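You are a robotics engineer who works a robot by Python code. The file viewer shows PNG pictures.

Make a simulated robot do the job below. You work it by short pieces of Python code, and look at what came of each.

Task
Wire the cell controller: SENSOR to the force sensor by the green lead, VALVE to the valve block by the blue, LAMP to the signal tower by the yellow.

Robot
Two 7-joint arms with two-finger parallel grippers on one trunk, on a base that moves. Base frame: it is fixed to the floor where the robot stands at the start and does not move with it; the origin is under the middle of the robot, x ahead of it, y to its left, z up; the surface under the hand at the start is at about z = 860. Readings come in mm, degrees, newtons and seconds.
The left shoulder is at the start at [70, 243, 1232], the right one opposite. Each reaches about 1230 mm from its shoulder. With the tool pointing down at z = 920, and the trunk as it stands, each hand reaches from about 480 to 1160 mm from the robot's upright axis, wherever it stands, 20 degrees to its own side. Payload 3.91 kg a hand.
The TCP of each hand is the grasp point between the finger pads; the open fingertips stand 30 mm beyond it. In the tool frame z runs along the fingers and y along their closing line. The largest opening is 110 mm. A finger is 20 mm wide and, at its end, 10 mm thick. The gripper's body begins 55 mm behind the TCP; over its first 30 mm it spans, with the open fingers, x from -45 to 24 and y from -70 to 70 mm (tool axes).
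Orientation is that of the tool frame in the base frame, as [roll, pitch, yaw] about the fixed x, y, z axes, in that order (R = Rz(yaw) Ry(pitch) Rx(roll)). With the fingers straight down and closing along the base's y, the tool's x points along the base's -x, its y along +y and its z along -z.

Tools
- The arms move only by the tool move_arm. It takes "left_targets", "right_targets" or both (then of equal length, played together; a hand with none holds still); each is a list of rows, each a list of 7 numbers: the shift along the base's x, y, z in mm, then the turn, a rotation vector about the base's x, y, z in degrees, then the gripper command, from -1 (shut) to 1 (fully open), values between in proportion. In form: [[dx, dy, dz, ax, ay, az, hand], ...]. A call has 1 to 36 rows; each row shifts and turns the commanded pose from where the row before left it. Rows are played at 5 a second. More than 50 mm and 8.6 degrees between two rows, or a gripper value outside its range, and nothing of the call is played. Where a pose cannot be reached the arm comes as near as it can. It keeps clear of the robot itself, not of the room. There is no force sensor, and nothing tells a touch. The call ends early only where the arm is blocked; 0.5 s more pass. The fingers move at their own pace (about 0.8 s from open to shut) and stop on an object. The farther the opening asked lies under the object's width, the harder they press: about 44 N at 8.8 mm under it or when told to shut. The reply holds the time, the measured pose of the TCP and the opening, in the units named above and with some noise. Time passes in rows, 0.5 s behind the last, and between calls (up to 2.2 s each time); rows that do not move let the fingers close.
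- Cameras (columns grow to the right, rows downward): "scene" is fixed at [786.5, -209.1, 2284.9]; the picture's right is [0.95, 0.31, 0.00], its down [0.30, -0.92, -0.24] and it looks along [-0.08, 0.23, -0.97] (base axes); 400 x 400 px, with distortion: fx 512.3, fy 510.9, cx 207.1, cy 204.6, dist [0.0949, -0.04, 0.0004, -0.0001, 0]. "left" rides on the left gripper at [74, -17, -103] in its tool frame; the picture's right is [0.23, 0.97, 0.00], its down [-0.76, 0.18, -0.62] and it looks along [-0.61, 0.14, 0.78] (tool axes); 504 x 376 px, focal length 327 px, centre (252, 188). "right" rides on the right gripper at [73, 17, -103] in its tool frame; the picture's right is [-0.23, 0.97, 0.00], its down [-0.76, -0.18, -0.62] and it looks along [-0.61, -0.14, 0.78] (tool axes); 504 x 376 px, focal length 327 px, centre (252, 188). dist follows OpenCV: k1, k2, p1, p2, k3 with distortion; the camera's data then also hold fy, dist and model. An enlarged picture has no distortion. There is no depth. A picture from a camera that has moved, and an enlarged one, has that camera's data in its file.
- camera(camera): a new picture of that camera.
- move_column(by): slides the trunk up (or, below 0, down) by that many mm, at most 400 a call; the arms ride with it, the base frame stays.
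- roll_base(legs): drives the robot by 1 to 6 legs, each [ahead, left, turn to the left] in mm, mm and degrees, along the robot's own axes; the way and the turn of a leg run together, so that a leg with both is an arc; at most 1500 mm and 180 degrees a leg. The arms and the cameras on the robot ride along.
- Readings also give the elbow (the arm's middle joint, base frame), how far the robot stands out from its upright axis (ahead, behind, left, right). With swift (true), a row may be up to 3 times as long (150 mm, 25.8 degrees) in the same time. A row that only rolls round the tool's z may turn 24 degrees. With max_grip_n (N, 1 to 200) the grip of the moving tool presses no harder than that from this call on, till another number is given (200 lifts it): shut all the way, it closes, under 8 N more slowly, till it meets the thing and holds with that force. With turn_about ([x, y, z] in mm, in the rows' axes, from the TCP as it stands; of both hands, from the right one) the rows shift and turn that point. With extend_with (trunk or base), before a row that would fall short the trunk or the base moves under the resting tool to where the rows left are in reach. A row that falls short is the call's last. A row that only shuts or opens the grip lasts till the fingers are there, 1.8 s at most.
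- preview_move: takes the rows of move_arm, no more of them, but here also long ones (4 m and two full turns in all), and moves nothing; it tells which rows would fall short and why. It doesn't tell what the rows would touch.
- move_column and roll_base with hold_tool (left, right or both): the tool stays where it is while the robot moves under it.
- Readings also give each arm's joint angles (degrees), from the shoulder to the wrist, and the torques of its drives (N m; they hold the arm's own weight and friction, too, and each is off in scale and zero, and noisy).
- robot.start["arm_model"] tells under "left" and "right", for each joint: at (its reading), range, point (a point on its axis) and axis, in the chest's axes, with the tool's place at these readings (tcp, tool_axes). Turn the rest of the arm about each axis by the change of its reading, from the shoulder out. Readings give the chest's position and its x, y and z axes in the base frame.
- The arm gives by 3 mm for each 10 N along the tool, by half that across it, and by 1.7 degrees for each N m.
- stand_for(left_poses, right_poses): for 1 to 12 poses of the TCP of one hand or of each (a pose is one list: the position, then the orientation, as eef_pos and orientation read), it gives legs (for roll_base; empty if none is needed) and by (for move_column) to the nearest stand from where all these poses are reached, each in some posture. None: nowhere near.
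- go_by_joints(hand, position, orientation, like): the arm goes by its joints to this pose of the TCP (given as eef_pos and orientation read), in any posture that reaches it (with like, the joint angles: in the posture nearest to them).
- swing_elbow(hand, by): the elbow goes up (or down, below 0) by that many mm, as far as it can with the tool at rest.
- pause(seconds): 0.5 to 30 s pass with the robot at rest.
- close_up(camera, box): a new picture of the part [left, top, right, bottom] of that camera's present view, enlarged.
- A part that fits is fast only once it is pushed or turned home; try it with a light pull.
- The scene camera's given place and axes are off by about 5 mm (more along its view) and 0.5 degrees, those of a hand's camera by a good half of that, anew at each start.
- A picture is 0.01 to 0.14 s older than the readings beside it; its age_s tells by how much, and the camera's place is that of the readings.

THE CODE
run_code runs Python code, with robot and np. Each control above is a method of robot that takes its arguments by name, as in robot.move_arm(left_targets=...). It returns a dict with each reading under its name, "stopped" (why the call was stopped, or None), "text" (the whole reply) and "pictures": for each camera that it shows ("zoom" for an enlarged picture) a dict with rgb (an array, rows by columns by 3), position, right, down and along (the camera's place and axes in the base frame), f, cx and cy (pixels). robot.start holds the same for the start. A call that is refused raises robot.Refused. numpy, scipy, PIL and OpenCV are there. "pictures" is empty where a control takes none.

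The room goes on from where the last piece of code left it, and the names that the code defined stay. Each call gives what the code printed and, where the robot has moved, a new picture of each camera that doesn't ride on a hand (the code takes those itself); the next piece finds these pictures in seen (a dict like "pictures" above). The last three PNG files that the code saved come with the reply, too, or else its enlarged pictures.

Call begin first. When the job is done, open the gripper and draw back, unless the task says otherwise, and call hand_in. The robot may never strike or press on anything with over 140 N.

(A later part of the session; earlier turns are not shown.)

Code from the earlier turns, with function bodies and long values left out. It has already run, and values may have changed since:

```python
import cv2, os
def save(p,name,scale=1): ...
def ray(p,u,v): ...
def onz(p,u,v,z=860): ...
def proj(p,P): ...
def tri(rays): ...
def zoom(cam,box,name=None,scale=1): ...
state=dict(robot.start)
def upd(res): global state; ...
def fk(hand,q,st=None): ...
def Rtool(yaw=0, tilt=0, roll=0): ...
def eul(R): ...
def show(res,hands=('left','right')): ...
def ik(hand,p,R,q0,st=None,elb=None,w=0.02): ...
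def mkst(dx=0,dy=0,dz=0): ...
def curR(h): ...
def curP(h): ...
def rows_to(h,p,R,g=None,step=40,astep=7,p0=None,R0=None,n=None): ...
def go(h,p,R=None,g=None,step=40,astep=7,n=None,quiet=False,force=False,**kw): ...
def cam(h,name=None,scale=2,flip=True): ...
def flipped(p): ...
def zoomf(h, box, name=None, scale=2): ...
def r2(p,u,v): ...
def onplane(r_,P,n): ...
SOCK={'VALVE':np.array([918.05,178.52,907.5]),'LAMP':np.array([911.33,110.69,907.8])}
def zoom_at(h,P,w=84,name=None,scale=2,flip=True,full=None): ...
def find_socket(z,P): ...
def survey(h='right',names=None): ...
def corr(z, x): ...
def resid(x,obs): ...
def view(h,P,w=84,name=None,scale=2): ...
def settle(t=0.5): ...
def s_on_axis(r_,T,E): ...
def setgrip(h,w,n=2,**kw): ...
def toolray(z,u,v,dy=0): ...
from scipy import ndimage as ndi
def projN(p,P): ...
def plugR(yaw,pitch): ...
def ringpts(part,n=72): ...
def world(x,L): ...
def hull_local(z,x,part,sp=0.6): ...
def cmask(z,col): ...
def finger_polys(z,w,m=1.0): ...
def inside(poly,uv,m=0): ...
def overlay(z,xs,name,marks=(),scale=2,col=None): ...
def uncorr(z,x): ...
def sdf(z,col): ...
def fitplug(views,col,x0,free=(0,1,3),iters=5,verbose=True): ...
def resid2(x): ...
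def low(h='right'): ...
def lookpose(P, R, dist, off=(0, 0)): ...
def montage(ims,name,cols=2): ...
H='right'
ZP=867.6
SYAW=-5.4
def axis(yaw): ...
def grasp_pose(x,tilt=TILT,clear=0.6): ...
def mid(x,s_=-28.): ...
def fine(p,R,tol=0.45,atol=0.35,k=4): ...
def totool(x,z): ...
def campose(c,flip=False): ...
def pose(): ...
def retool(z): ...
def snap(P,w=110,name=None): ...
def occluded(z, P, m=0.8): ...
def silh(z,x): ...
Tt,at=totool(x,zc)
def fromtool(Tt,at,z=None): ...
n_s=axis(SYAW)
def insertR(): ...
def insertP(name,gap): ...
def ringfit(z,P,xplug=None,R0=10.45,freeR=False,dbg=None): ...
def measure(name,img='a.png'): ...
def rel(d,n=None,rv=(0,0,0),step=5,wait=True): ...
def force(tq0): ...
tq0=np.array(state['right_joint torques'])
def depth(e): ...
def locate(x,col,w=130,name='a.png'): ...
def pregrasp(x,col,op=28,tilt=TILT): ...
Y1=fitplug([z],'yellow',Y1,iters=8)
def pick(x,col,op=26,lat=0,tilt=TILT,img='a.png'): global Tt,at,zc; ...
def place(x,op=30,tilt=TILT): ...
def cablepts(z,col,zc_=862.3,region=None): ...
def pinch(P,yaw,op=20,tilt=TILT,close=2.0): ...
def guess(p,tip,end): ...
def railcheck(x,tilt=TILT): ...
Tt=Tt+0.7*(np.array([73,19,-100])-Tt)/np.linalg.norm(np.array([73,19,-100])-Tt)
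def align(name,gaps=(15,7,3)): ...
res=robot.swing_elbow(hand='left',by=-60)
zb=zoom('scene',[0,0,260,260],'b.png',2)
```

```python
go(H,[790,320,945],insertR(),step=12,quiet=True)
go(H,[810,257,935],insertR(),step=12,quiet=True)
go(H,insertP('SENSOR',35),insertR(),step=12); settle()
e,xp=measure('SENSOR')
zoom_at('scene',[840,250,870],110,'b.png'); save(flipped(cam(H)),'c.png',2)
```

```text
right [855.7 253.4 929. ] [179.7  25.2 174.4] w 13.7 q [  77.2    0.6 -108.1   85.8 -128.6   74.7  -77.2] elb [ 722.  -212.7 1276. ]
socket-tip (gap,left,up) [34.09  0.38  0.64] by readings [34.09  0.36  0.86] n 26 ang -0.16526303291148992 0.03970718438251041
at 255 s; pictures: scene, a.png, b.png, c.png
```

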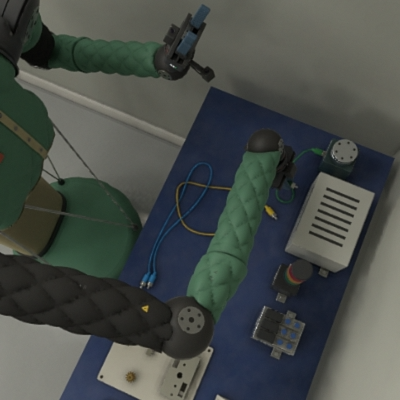

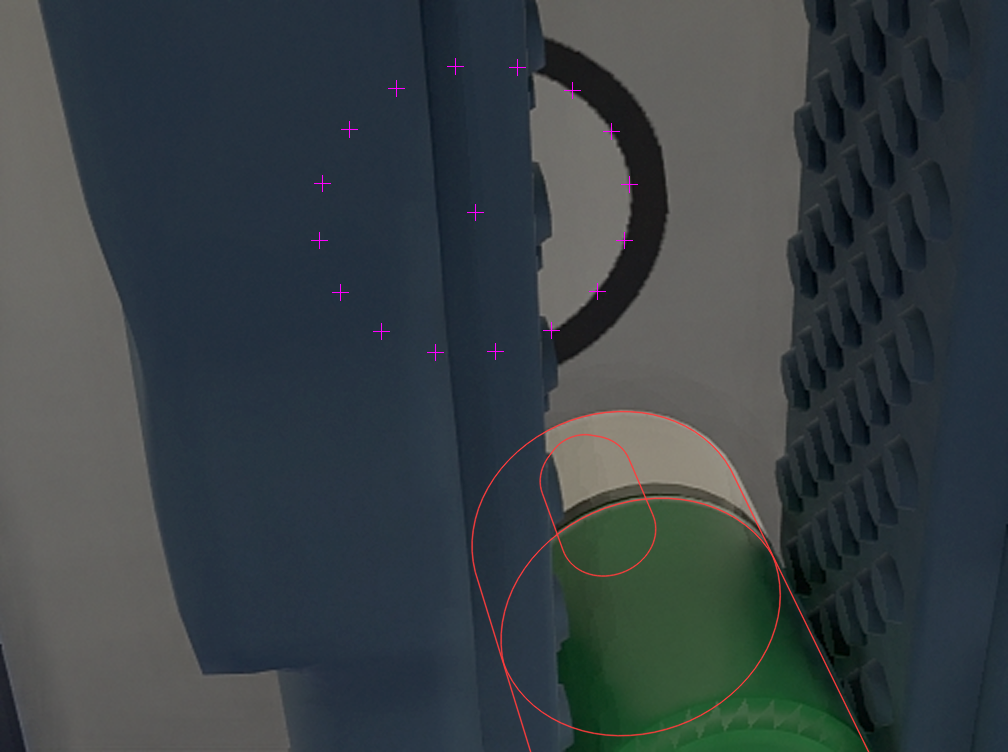

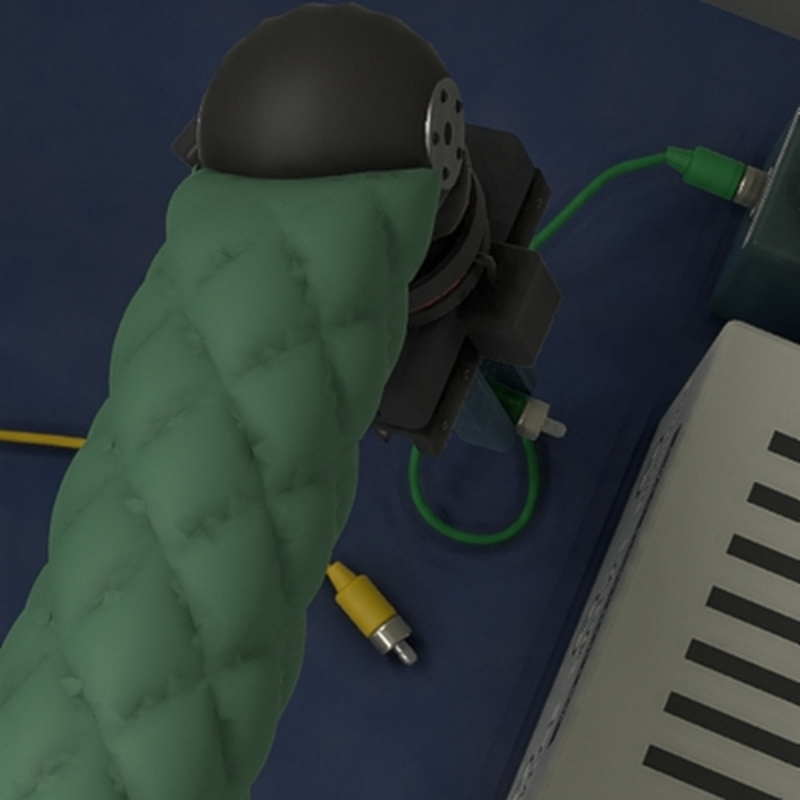

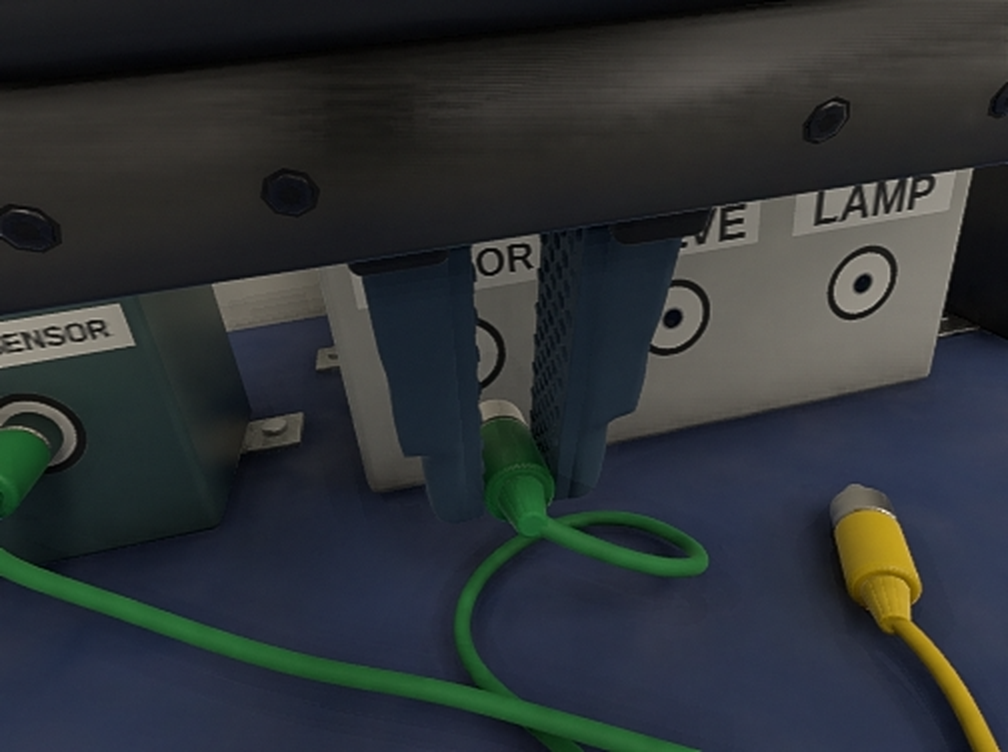

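```python
def push(name):
    global tq0
    settle(); tq0=np.array(state[H+'_joint torques']); cmd=0; ds=[]
    for i in range(14):
        rel(n_s*2); cmd+=2; e,xp=measure(name); F=force(tq0); d=depth(e); ds.append(d); print('   cmd',cmd,'F',F,'depth',round(d,2))
        if d<2 and F[0]>9: print('NOT ENTERING'); return False,F
        if F[0]>17 and len(ds)>2 and d>7.5 and abs(ds[-1]-ds[-2])<0.4: return True,F
        if F[0]>26: break
    return False,F
def release(name,F,img='b.png',op=30):
    rel(-n_s*(F[0]/2.6),step=3); e,xp=measure(name,None); F=force(tq0); print('   eased F',F,'depth',round(depth(e),2))
    b=max(0,F[0]+3.5)/2.8; rel(-n_s*b); e,xp=measure(name,None); F=force(tq0); print('   pull F',F,'depth',round(depth(e),2))
    ok=depth(e)>7.5
    rel(n_s*2.5); e,xp=measure(name,None); print('   back F',force(tq0),'depth',round(depth(e),2))
    if not ok: print('NOT HOLDING'); return
    setgrip(H,op); settle(); rel(-curR(H)[:,2]*45,step=15)
    xs=np.r_[SOCK[name]+8.7*n_s,SYAW,0]; z=snap(mid(xs,-20),130); overlay(z,[xs],img)
e=align('SENSOR')
assert abs(e[1])<0.9 and abs(e[2]-0.3)<1.2
ok,F=push('SENSOR'); print(ok)
zoom_at('scene',SOCK['SENSOR']-[10,0,0],66,'c.png');
```

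```text
socket-tip (gap,left,up) [34.09  0.38  0.64] by readings [34.09  0.36  0.86] n 26 ang -0.16526303291148992 0.03970718438251041
socket-tip (gap,left,up) [14.21 -0.01  1.2 ] by readings [14.21  0.66 -0.34] n 34 ang -0.11368972366898511 0.07139762760806716
socket-tip (gap,left,up) [ 9.25 -0.45 -0.23] by readings [ 9.25  0.03 -1.11] n 32 ang -0.12987989357662144 0.06808620465279375
socket-tip (gap,left,up) [ 2.08 -0.16 -0.24] by readings [ 2.08 -1.39 -1.39] n 32 ang -0.1511156692616451 0.1297122683034828
socket-tip (gap,left,up) [0.11 0.04 0.18] by readings [0.11 0.07 0.59] n 31 ang -0.06681410875111737 0.054485966424984975
   cmd 2 F [-0.19 -0.58  0.27] depth 0.37
socket-tip (gap,left,up) [-1.52 -0.03  0.41] by readings [-1.52 -1.29  0.06] n 24 ang -0.043180219785410756 -0.19574108403369492
   cmd 4 F [2.04 0.89 1.46] depth 1.49
socket-tip (gap,left,up) [-1.71 -0.18 -0.05] by readings [-1.71 -0.23  0.18] n 23 ang -0.06800701584807545 -0.2529935287269212
   cmd 6 F [4.54 0.89 0.77] depth 2.67
socket-tip (gap,left,up) [-2.59 -0.19 -0.19] by readings [-2.59 -0.04  1.27] n 22 ang -0.0027422159240906296 -0.3129889652082423
   cmd 8 F [6.12 0.68 1.48] depth 3.85
socket-tip (gap,left,up) [-5.52  0.13  0.83] by readings [-5.52 -0.61  0.55] n 21 ang -0.05226522167687264 -0.43607720621069984
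   cmd 10 F [9.46 2.1  1.23] depth 4.6
socket-tip (gap,left,up) [-5.03 -0.1   0.13] by readings [-5.03 -0.83 -1.28] n 21 ang -0.2797372502886386 -0.6630970273679376
   cmd 12 F [12.83  3.85  1.08] depth 5.59
socket-tip (gap,left,up) [-7.63 -0.08  0.06] by readings [-7.63  0.11 -1.21] n 19 ang -0.15903259928175384 -0.44845582250778365
   cmd 14 F [9.35 2.35 1.64] depth 8.34
socket-tip (gap,left,up) [-9.18  0.01  0.32] by readings [-9.18 -1.37 -0.13] n 19 ang -0.01902223252101809 -0.5144531358227845
   cmd 16 F [11.02  2.26  0.86] depth 9.34
socket-tip (gap,left,up) [-9.76  0.1   0.63] by readings [-9.76 -0.61 -0.05] n 19 ang -0.1752322688695367 -0.7077749371668228
   cmd 18 F [16.76  3.62  1.69] depth 9.27
socket-tip (gap,left,up) [-9.21 -0.01  0.36] by readings [-9.21 -0.37  0.44] n 19 ang -0.09878552869661217 -0.9804534960911905
   cmd 20 F [22.82  4.92  1.4 ] depth 9.3
True
at 270 s; pictures: scene, a.png, c.png
```

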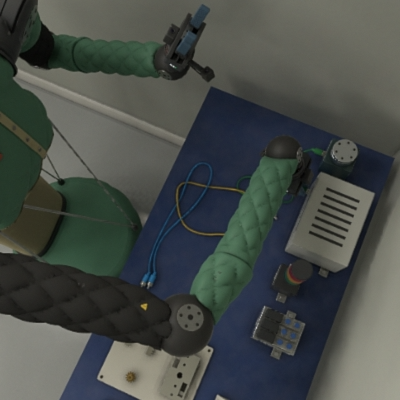

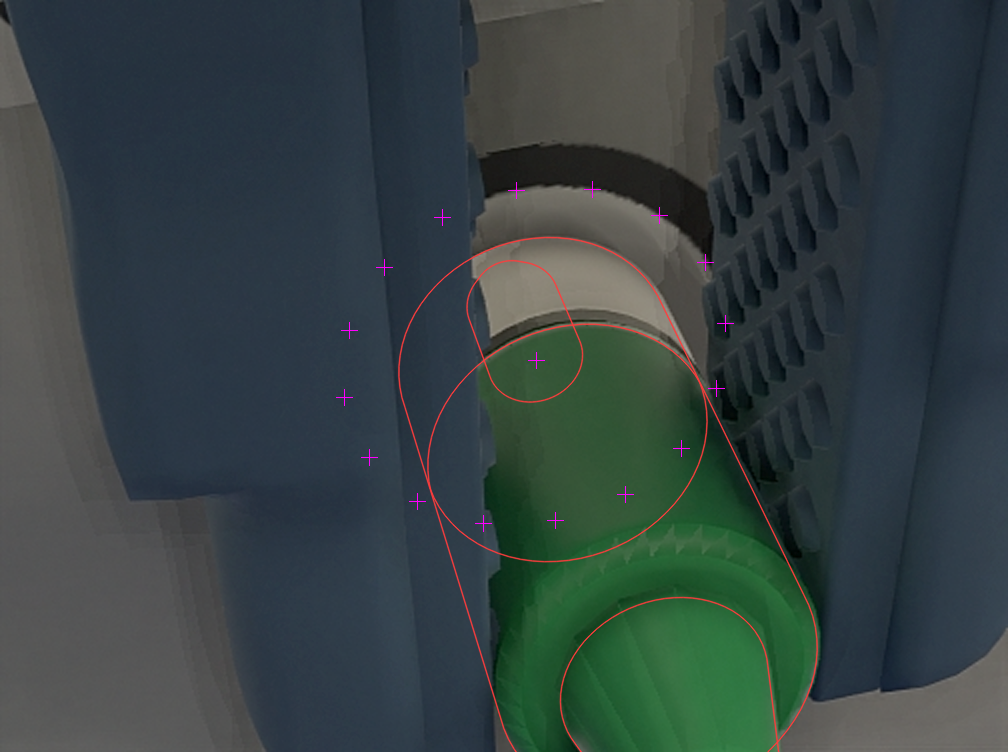

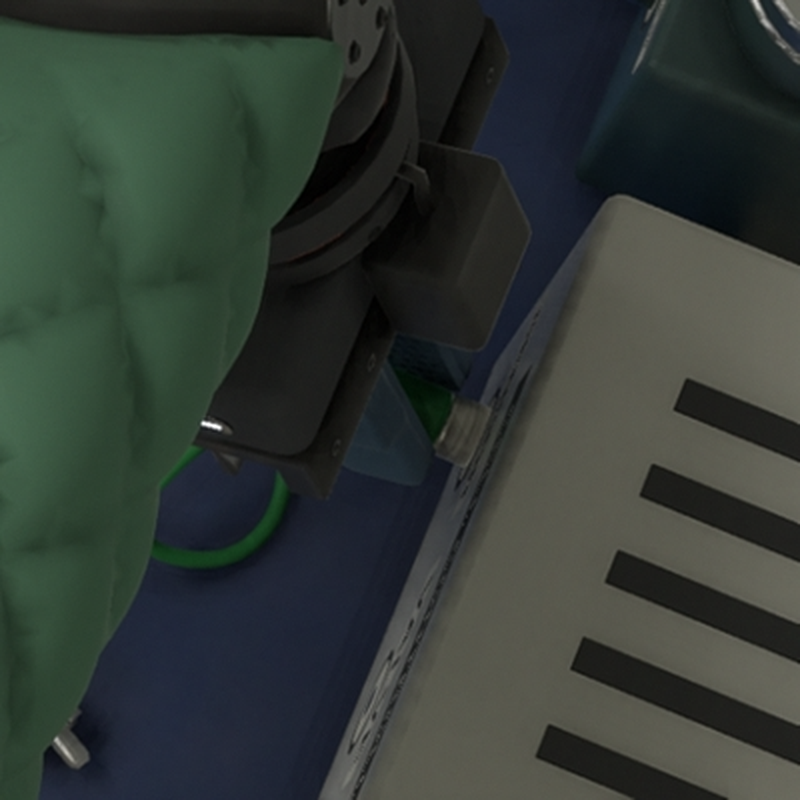

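```python
release('SENSOR',F,img='a.png')
go(H,[800,150,1010],Rtool(-5,10),quiet=True)
go(H,[790,-170,1060],Rtool(-5,10),quiet=True)
zoom_at('scene',[820,230,870],130,'b.png'); sc=zoom_at('scene',[740,90,870],210,'c.png');
```

```text
socket-tip (gap,left,up) [-9.21 -0.01  0.22] by readings [-9.21 -0.24 -1.15] n 19 ang 0.07811115312961903 0.19804114648179355
   eased F [-1.36 -1.22  0.9 ] depth 9.59
socket-tip (gap,left,up) [-8.85 -0.04  0.07] by readings [-8.85  0.33  0.78] n 19 ang 0.2135642210126294 0.05605338672274174
   pull F [-3.38 -3.23  3.02] depth 9.54
socket-tip (gap,left,up) [-8.93 -0.    0.14] by readings [-8.93 -1.02 -0.2 ] n 19 ang 0.044669129313810174 -0.27463526302057895
   back F [ 1.53 -1.56  4.32] depth 9.48
at 282 s; pictures: scene, a.png, b.png, c.png
```

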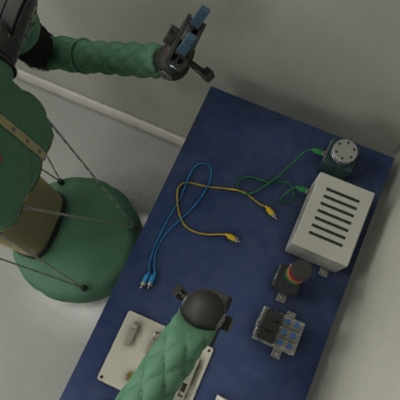

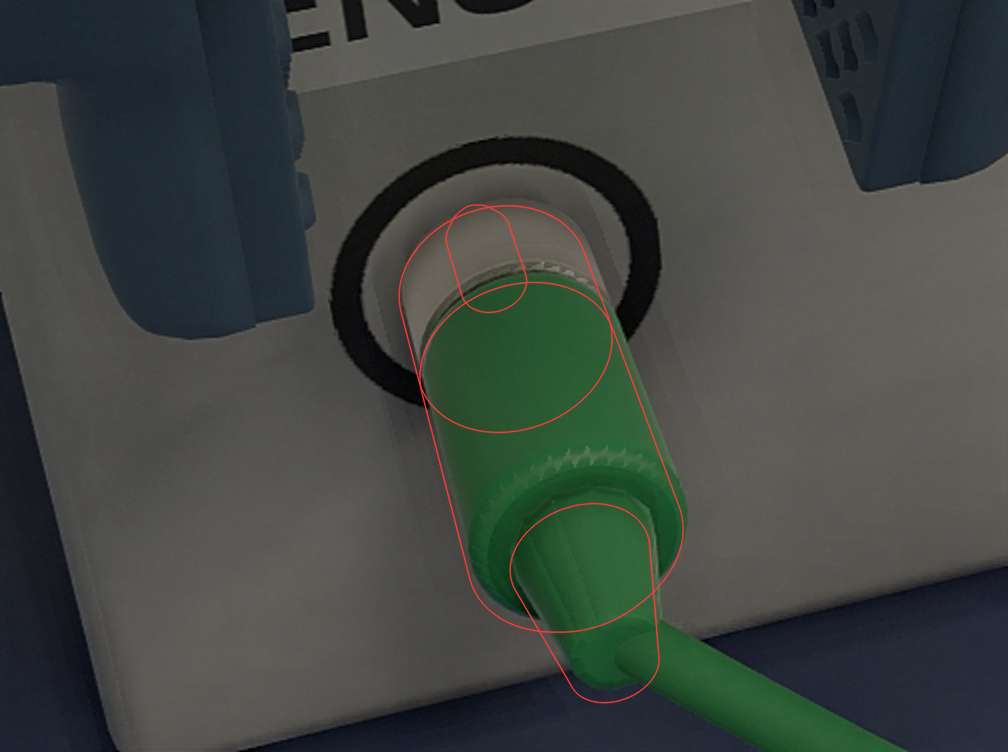

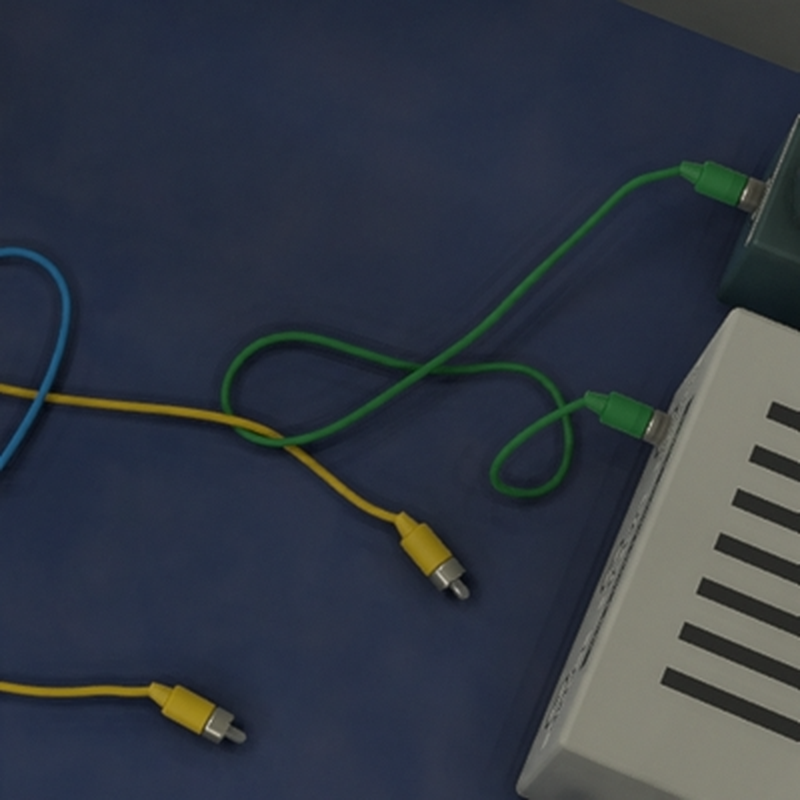

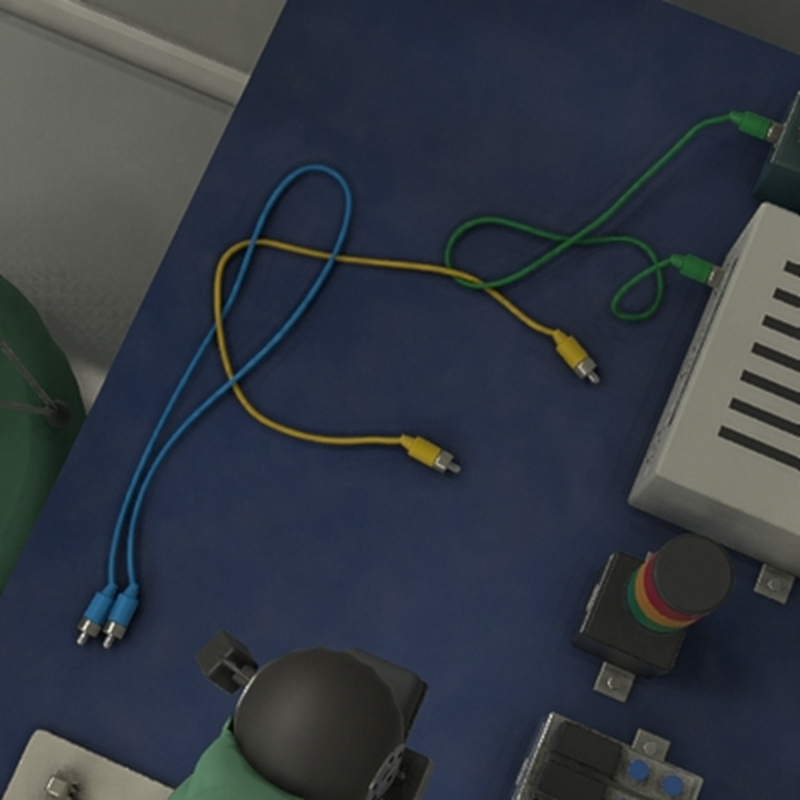

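```python
go(H,[800,100,1000],Rtool(-30,20),quiet=True)
Y1=pregrasp(Y1,'yellow'); print(railcheck(Y1))
save(flipped(cam(H)),'b.png',2)
```

```text
fit [866.73 153.79 867.6  -33.     0.  ] n 168 med 0.169 bias -0.169 out 0.38
53.63452972442572
at 287 s; pictures: scene, a.png, b.png
```

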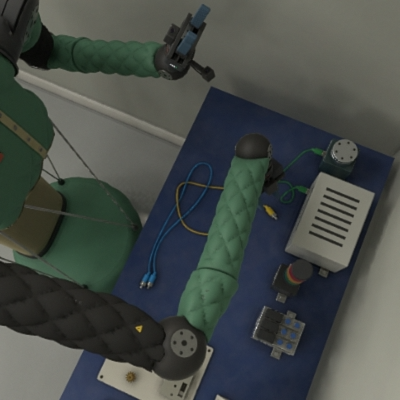

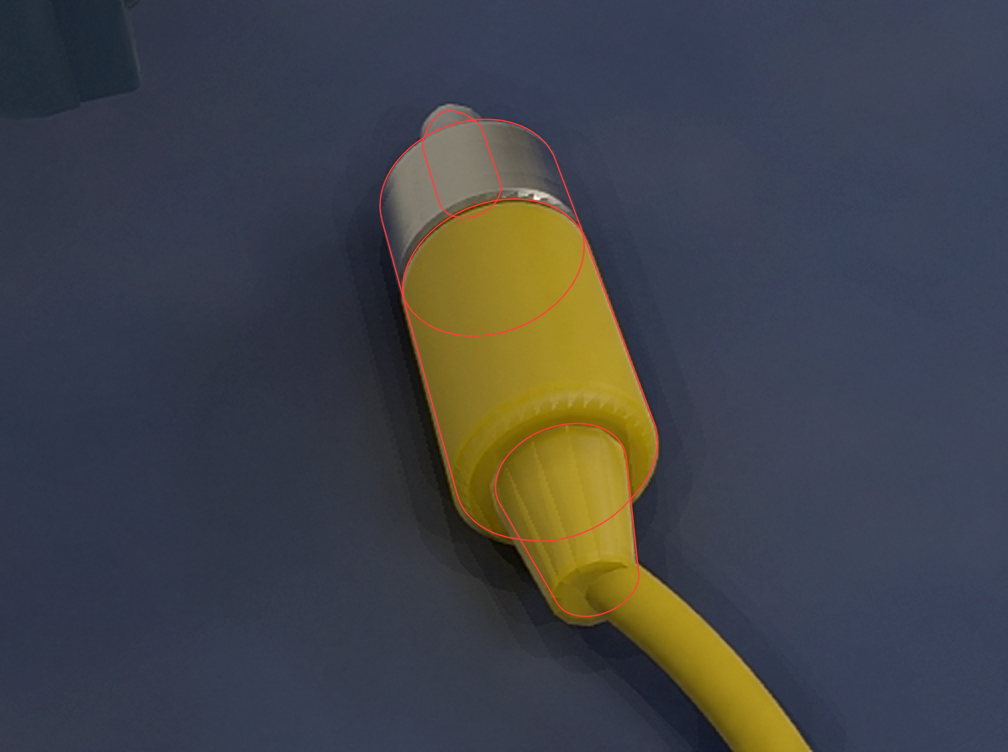

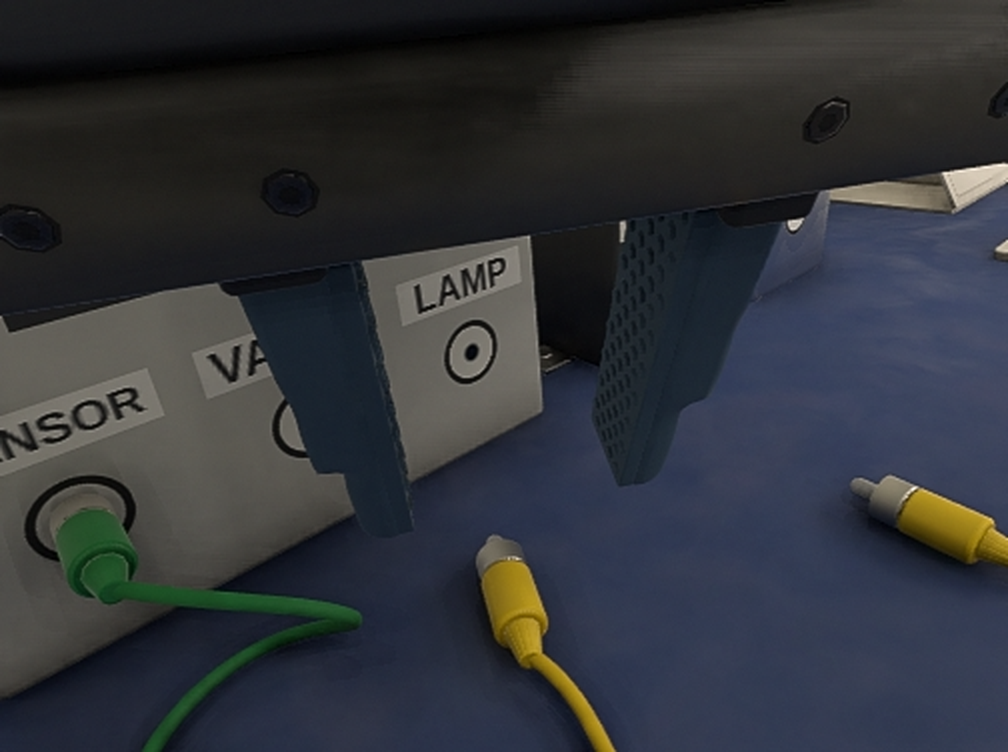

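```python
x3=pick(Y1,'yellow',op=26)
assert 11<state['right_width']<15.5
rel([0,0,15],step=10)
Y1=np.array([862,85,ZP,-35,0]); place(Y1)
go(H,[700,40,1000],Rtool(-70,20),quiet=True)
setgrip(H,50)
go(H,[612,20,960],Rtool(-95,20)); settle()
zb_=snap([605,-40,862],330,'b.png'); zoom_at('scene',[740,90,870],210,'c.png');
```

```text
fit [867.03 152.79 867.6  -33.11   0.  ] n 165 med 0.126 bias -0.126 out 0.36
fit [866.42 154.9  867.6  -33.16   0.  ] n 159 med 0.085 bias -0.024 out 0.0
pre (array([-22.81,  -0.26,  37.64]), array([-0.91,  0.  ,  0.42])) [835.97 175.16 892.1 ] [835.3 174.4 891.1]
width 13.7
fit [866.23 155.8  867.6  -33.25   0.  ] n 47 med 0.085 bias -0.085 out 0.15
in hand [-22.65   0.29  37.56] [-0.91  0.    0.42] [835.68 175.48 892.15] [835.  174.7 891.1]
right [613.6  21.2 961.4] [179.8  20.   84.7] w 49.7 q [  71.9   20.8 -104.7  119.6 -109.6  100.    18.5] elb [ 690.5 -400.6 1235.8]
at 303 s; pictures: scene, a.png, b.png, c.png
```

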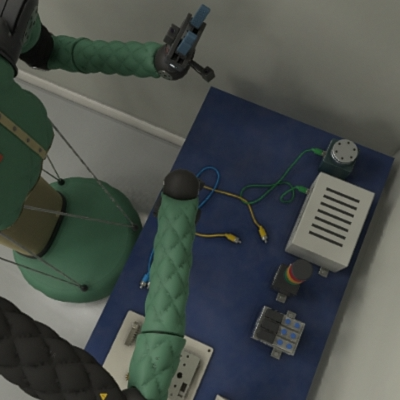

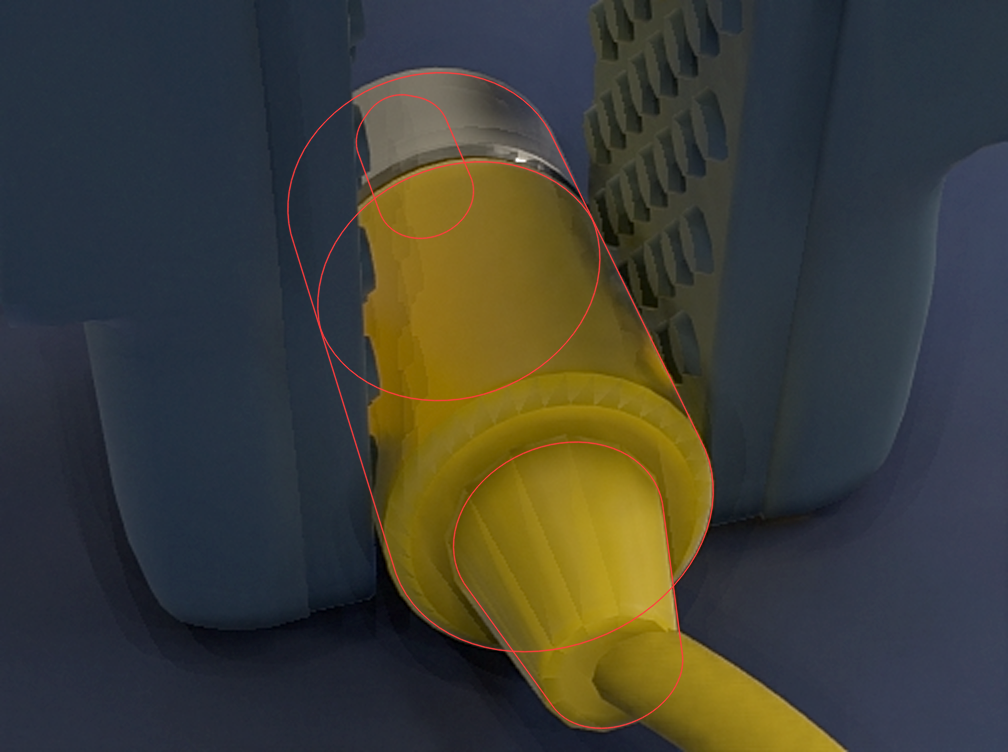

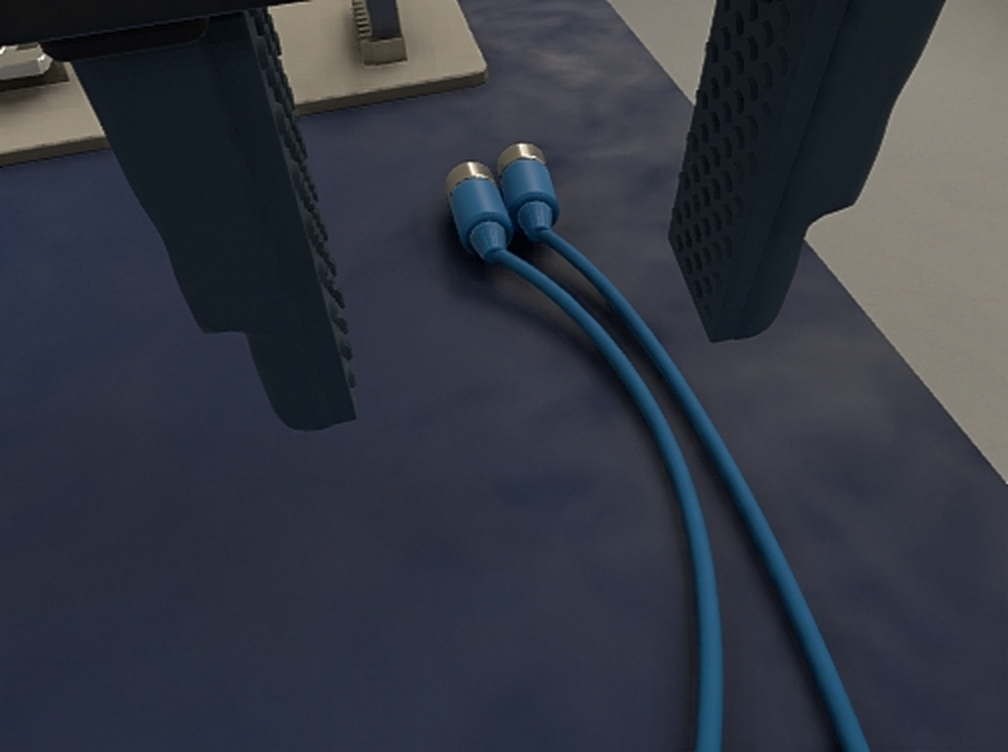

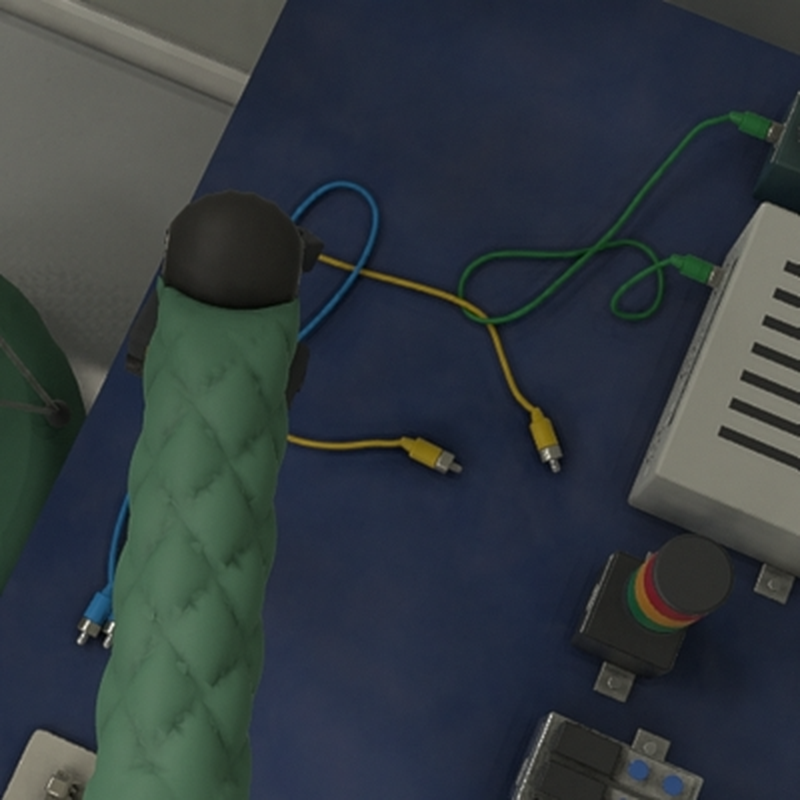

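```python
im=cv2.GaussianBlur(np.asarray(zb_['rgb']).astype(np.float32),(0,0),0.8)
for n,(u,v) in dict(plug=(478,205),plugside=(458,215),plugr=(548,190),cord=(705,570),cord2=(790,590),table=(400,550),table2=(600,560),finger=(200,150),pad=(720,150)).items():
    c=im[v//2,u//2]; print(n,c,(c[1]+c[2]-2*c[0])/(c.sum()+15),(c[1]-c[0])/(c.sum()+15))
def cmask(z,col):
    im=cv2.GaussianBlur(np.asarray(z['rgb']).astype(np.float32),(0,0),0.8); R_,G_,B_=im[...,0],im[...,1],im[...,2]; S_=R_+G_+B_+15
    if col=='yellow': sc=((R_+G_)/2-B_)/S_-0.15
    elif col=='green': sc=(G_-(R_+B_)/2)/S_-0.11; sc=np.minimum(sc,(G_-B_)/S_-0.03)
    else: sc=np.minimum((G_-R_)/S_-0.135,(B_-R_-22)/100)
    return ndi.binary_fill_holes(sc>0) if col=='blue' else sc>0
cp=cablepts(zb_,'blue')
for y in (-60,-40,-20,0,10,20,30,40,50):
    k=cp[(np.abs(cp[:,1]-y)<1.5)&(cp[:,0]>570)&(cp[:,0]<640)]; print(y,np.unique(np.round(k[:,0])))
BB=fitplug([zb_],'blue',guess(zb_,(467,172),(492,256))); BA=fitplug([zb_],'blue',guess(zb_,(520,153),(539,235)))
overlay(zb_,[BA,BB],'a.png',col='blue');
```

```text
plug [ 54.66  94.9  126.61] 0.3853259 0.1382009
plugside [29.09 57.34 77.67] 0.42902398 0.157755
plugr [ 55.73  98.57 131.65] 0.39464733 0.14234965
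cord [ 40.48  88.03 122.12] 0.48631167 0.1789805
cord2 [ 34.8   79.76 111.52] 0.50473535 0.18648633
table [42.91 47.63 62.89] 0.146683 0.028019676
table2 [49.43 54.6  69.8 ] 0.13525847 0.02738296
finger [20.27 28.43 34.84] 0.23061523 0.08280282
pad [21.18 26.99 32.89] 0.18240307 0.060502745
-60 [575.]
-40 [573. 574.]
-20 [574. 575.]
0 [578. 579.]
10 [581. 582.]
20 [584. 585. 586.]
30 [570. 571. 589. 590.]
40 [572. 594. 595. 596.]
50 [574.]
fit [ 584.54 -143.81  867.6   -98.85    0.  ] n 154 med 0.663 bias -0.195 out 0.61
fit [ 571.35 -146.79  867.6   -99.9     0.  ] n 154 med 0.683 bias -0.073 out 0.58
at 303 s; pictures: a.png
```

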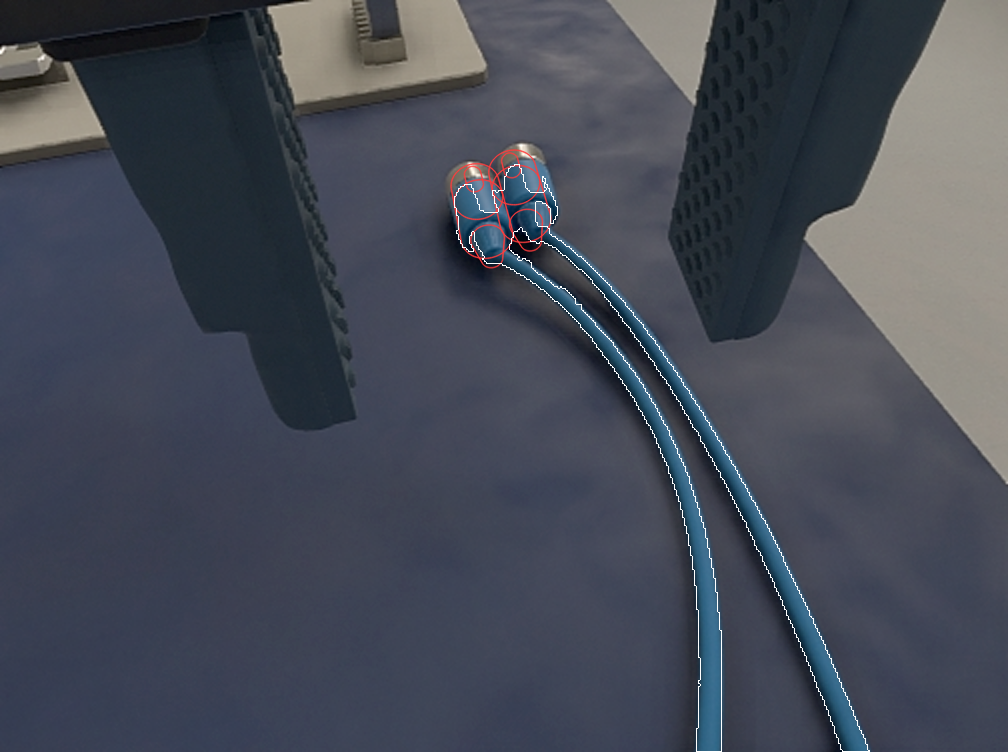

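```python
def cmask(z,col):
    im=cv2.GaussianBlur(np.asarray(z['rgb']).astype(np.float32),(0,0),0.8); R_,G_,B_=im[...,0],im[...,1],im[...,2]; S_=R_+G_+B_+15
    if col=='yellow': sc=((R_+G_)/2-B_)/S_-0.15
    elif col=='green': sc=(G_-(R_+B_)/2)/S_-0.11; sc=np.minimum(sc,(G_-B_)/S_-0.03)
    else: sc=np.minimum((G_-R_)/S_-0.085,(B_-R_-22)/100)
    return ndi.binary_fill_holes(sc>0) if col=='blue' else sc>0
pinch([590,28],-110,op=12,tilt=18,close=None)
z=snap([588,28,865],150,'a.png'); print(state['right_joint torques'],state['right_joint angles'])
```

```text
at [591.67  30.86 891.2 ] [591.7  31.1 891.1]
[43.38, -2.54, 13.75, 6.26, -0.22, 0.17, 0.49] [65.0, 20.9, -104.8, 115.7, -113.0, 95.6, 30.2]
at 306 s; pictures: scene, a.png
```

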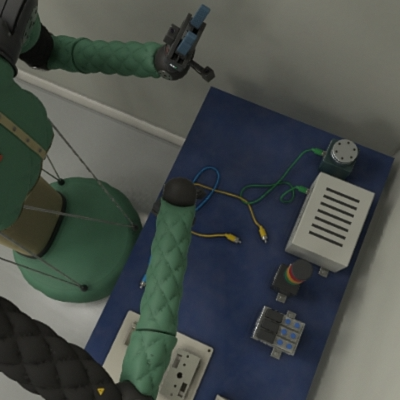

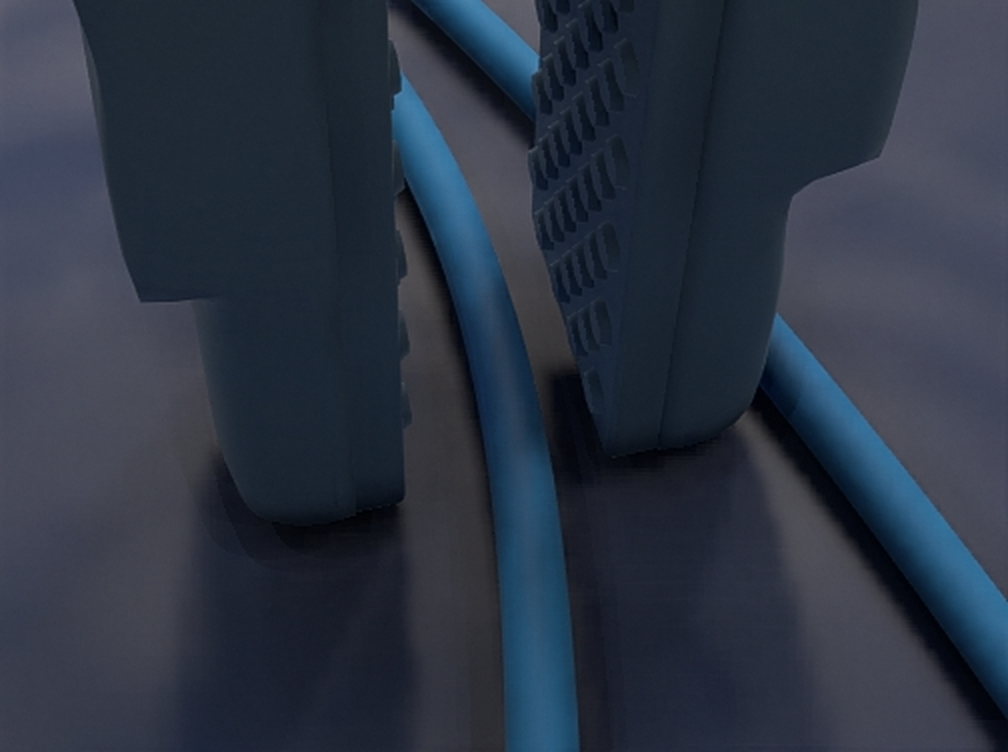

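```python
print(setgrip(H,2))
rel([0,0,10]); rel([140,-25,0],rv=[0,0,-10],step=7); rel([0,0,-8])
setgrip(H,22); rel([0,0,60],step=20)
go(H,[790,-130,1060],Rtool(-60,10),quiet=True); settle(1)
sc=zoom_at('scene',[720,60,870],190,'a.png');
```

```text
2.2
at 321 s; pictures: scene, a.png
```

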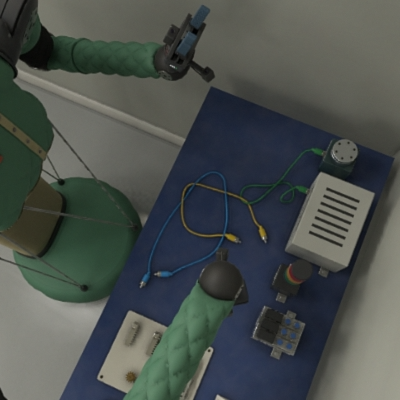

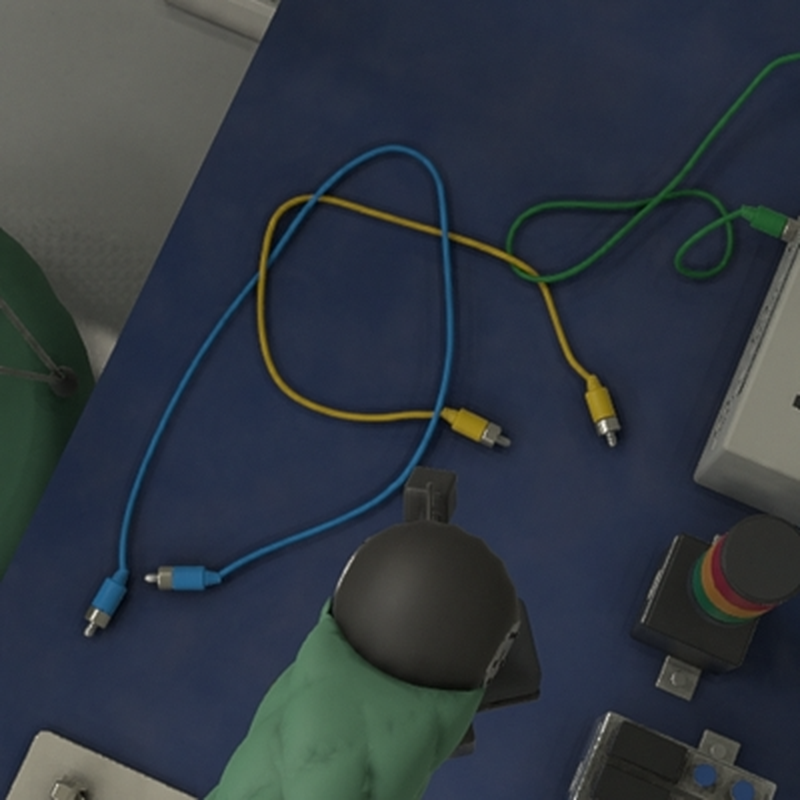

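```python
print(onz(sc,(146-.5)/2,(578-.5)/2,ZP),onz(sc,(220-.5)/2,(578-.5)/2,ZP), onz(sc,(612-.5)/2,(445-.5)/2,ZP))
BB=guess(sc,(146,578),(220,578)); print(BB)
setgrip(H,44)
go(H,[700,-80,1000],Rtool(-120,15),quiet=True)
p,R=grasp_pose(BB); go(H,p+[0,0,60]-20*axis(BB[3]),R); settle()
z=snap(mid(BB),150); BB=fitplug([z],'blue',BB,iters=9); overlay(z,[BB],'a.png',col='blue'); save(flipped(cam(H)),'b.png',2)
```

```text
[ 599.29 -103.88  867.6 ] [645.27 -88.71 867.6 ] [863.53  76.07 867.6 ]
[ 599.02 -103.97  867.6  -161.74    0.  ]
right [653.4 -85.9 949.9] [-179.7   25.3   17.9] w 44.2 q [ 65.2  37.3 -94.1 114.9 -94.1  93.2  61.5] elb [ 612.4 -538.6 1216.8]
fit [ 590.67 -101.21  867.6  -160.47    0.  ] n 168 med 0.276 bias -0.276 out 0.33
at 327 s; pictures: scene, a.png, b.png
```

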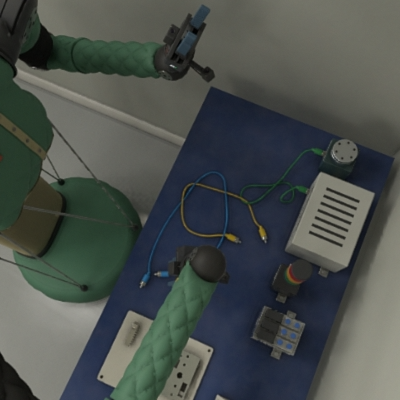

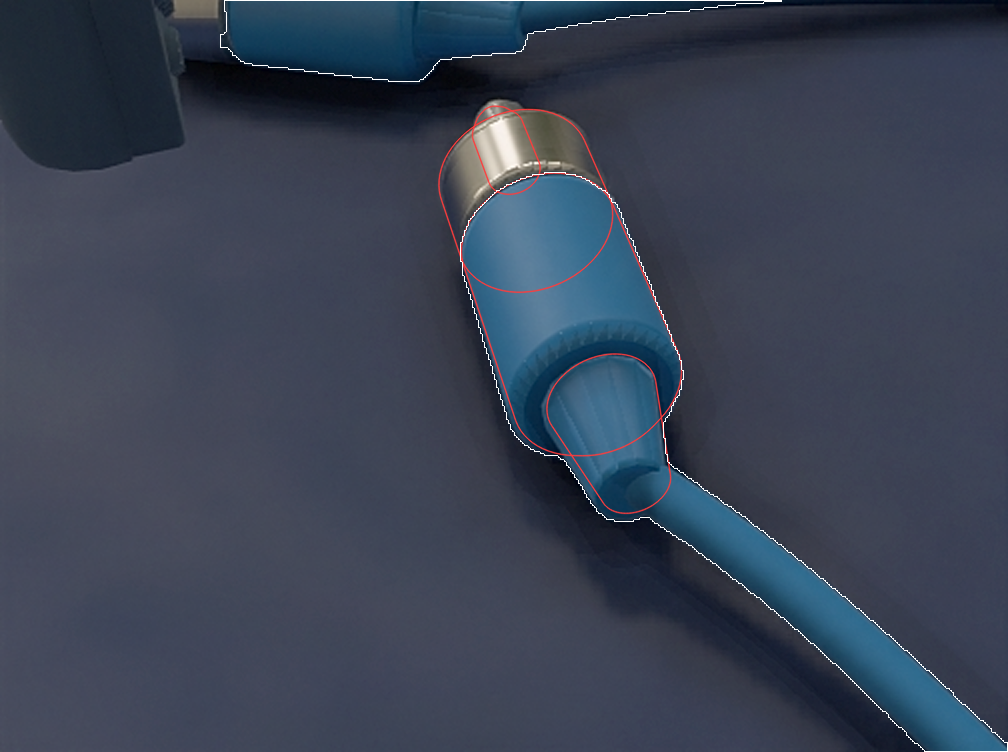

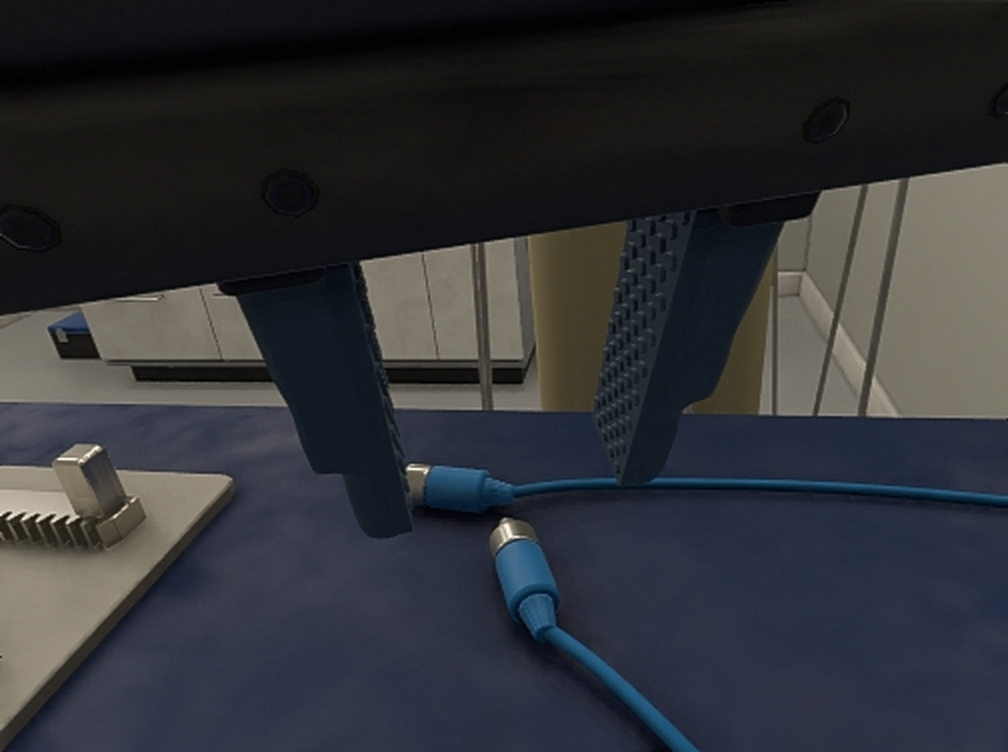

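```python
x3=pick(BB,'blue',op=28)
assert 11<state['right_width']<15.5
rel([10,0,40],step=15)
z=snap(mid(fromtool(Tt,at)),110); overlay(z,[fromtool(Tt,at,z)],'b.png',col='blue');
```

```text
fit [ 591.68 -100.51  867.6  -161.55    0.  ] n 165 med 0.077 bias -0.076 out 0.0
fit [ 591.15 -100.51  867.6  -161.55    0.  ] n 159 med 0.19 bias -0.19 out 0.08
pre (array([-23.7 ,  -0.18,  38.19]), array([-0.9 , -0.01,  0.43])) [626.83 -88.32 892.07] [626.7 -88.  892.4]
width 13.9
fit [ 591.81 -101.55  867.6  -161.21    0.  ] n 39 med 0.22 bias -0.22 out 0.15
in hand [-23.72   0.32  38.43] [-0.9  -0.    0.43] [627.51 -89.05 892.27] [626.8 -88.2 892.2]
at 334 s; pictures: scene, a.png, b.png
```

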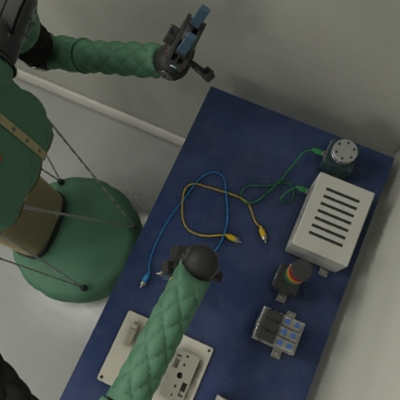

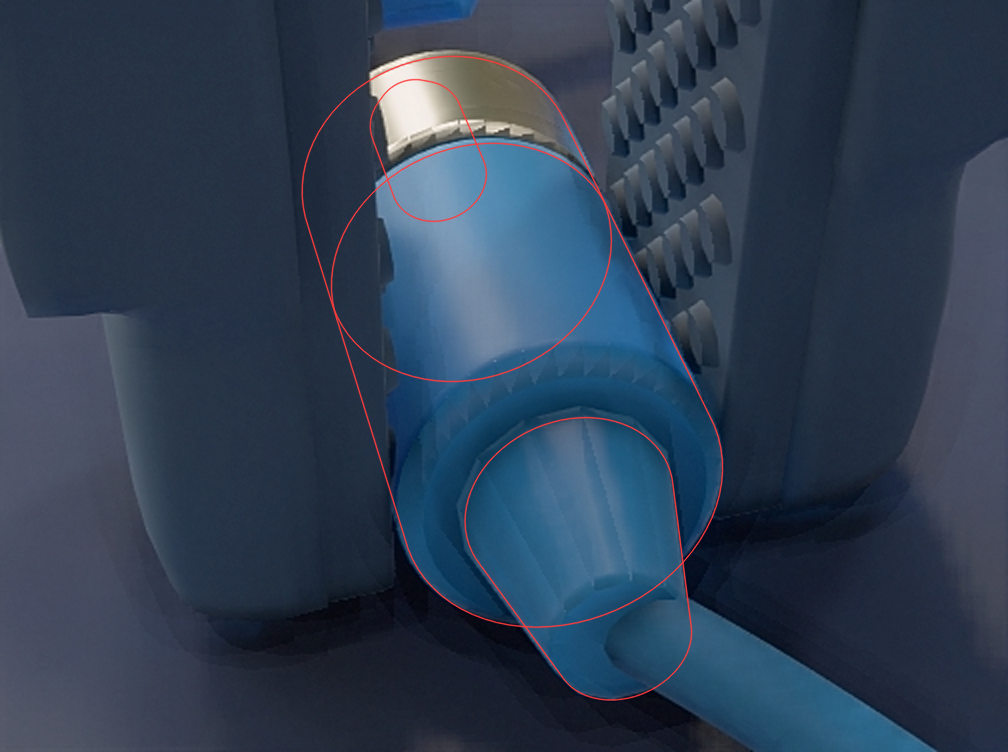

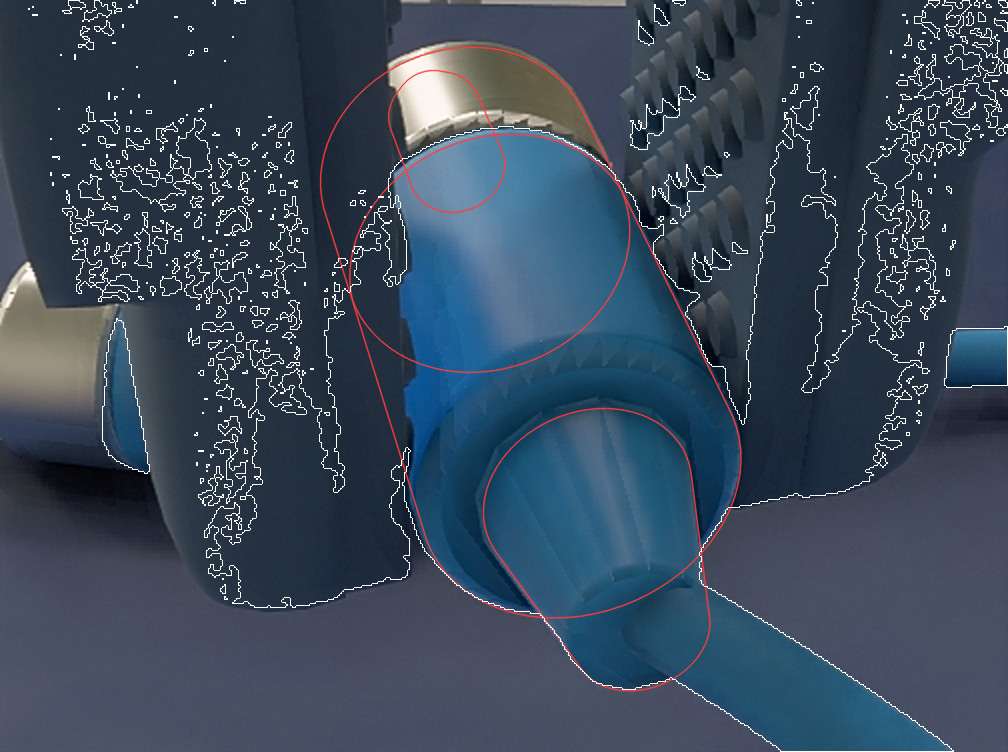

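```python
Tt=Tt+0.2*np.array([-0.42,0,-0.9])
go(H,[700,-60,985],Rtool(-110,25),step=20,quiet=True)
go(H,[730,40,1010],Rtool(-60,25),step=20,quiet=True)
go(H,[740,200,1030],Rtool(-20,25),step=20,quiet=True)
go(H,[800,380,1000],Rtool(-8,25),step=15); print(state['stands out'])
zoom_at('scene',[740,200,870],190,'a.png'); save(flipped(cam(H)),'b.png',2)
```

```text
right [798.6 380.8 999.9] [-179.9   25.1  171.9] w 13.9 q [  84.2  -13.3 -110.2   80.1 -117.8   77.7  -69.9] elb [ 715.4  -84.2 1348.6]
[692.0, 270.0, 495.0, 319.0]
at 344 s; pictures: scene, a.png, b.png
```

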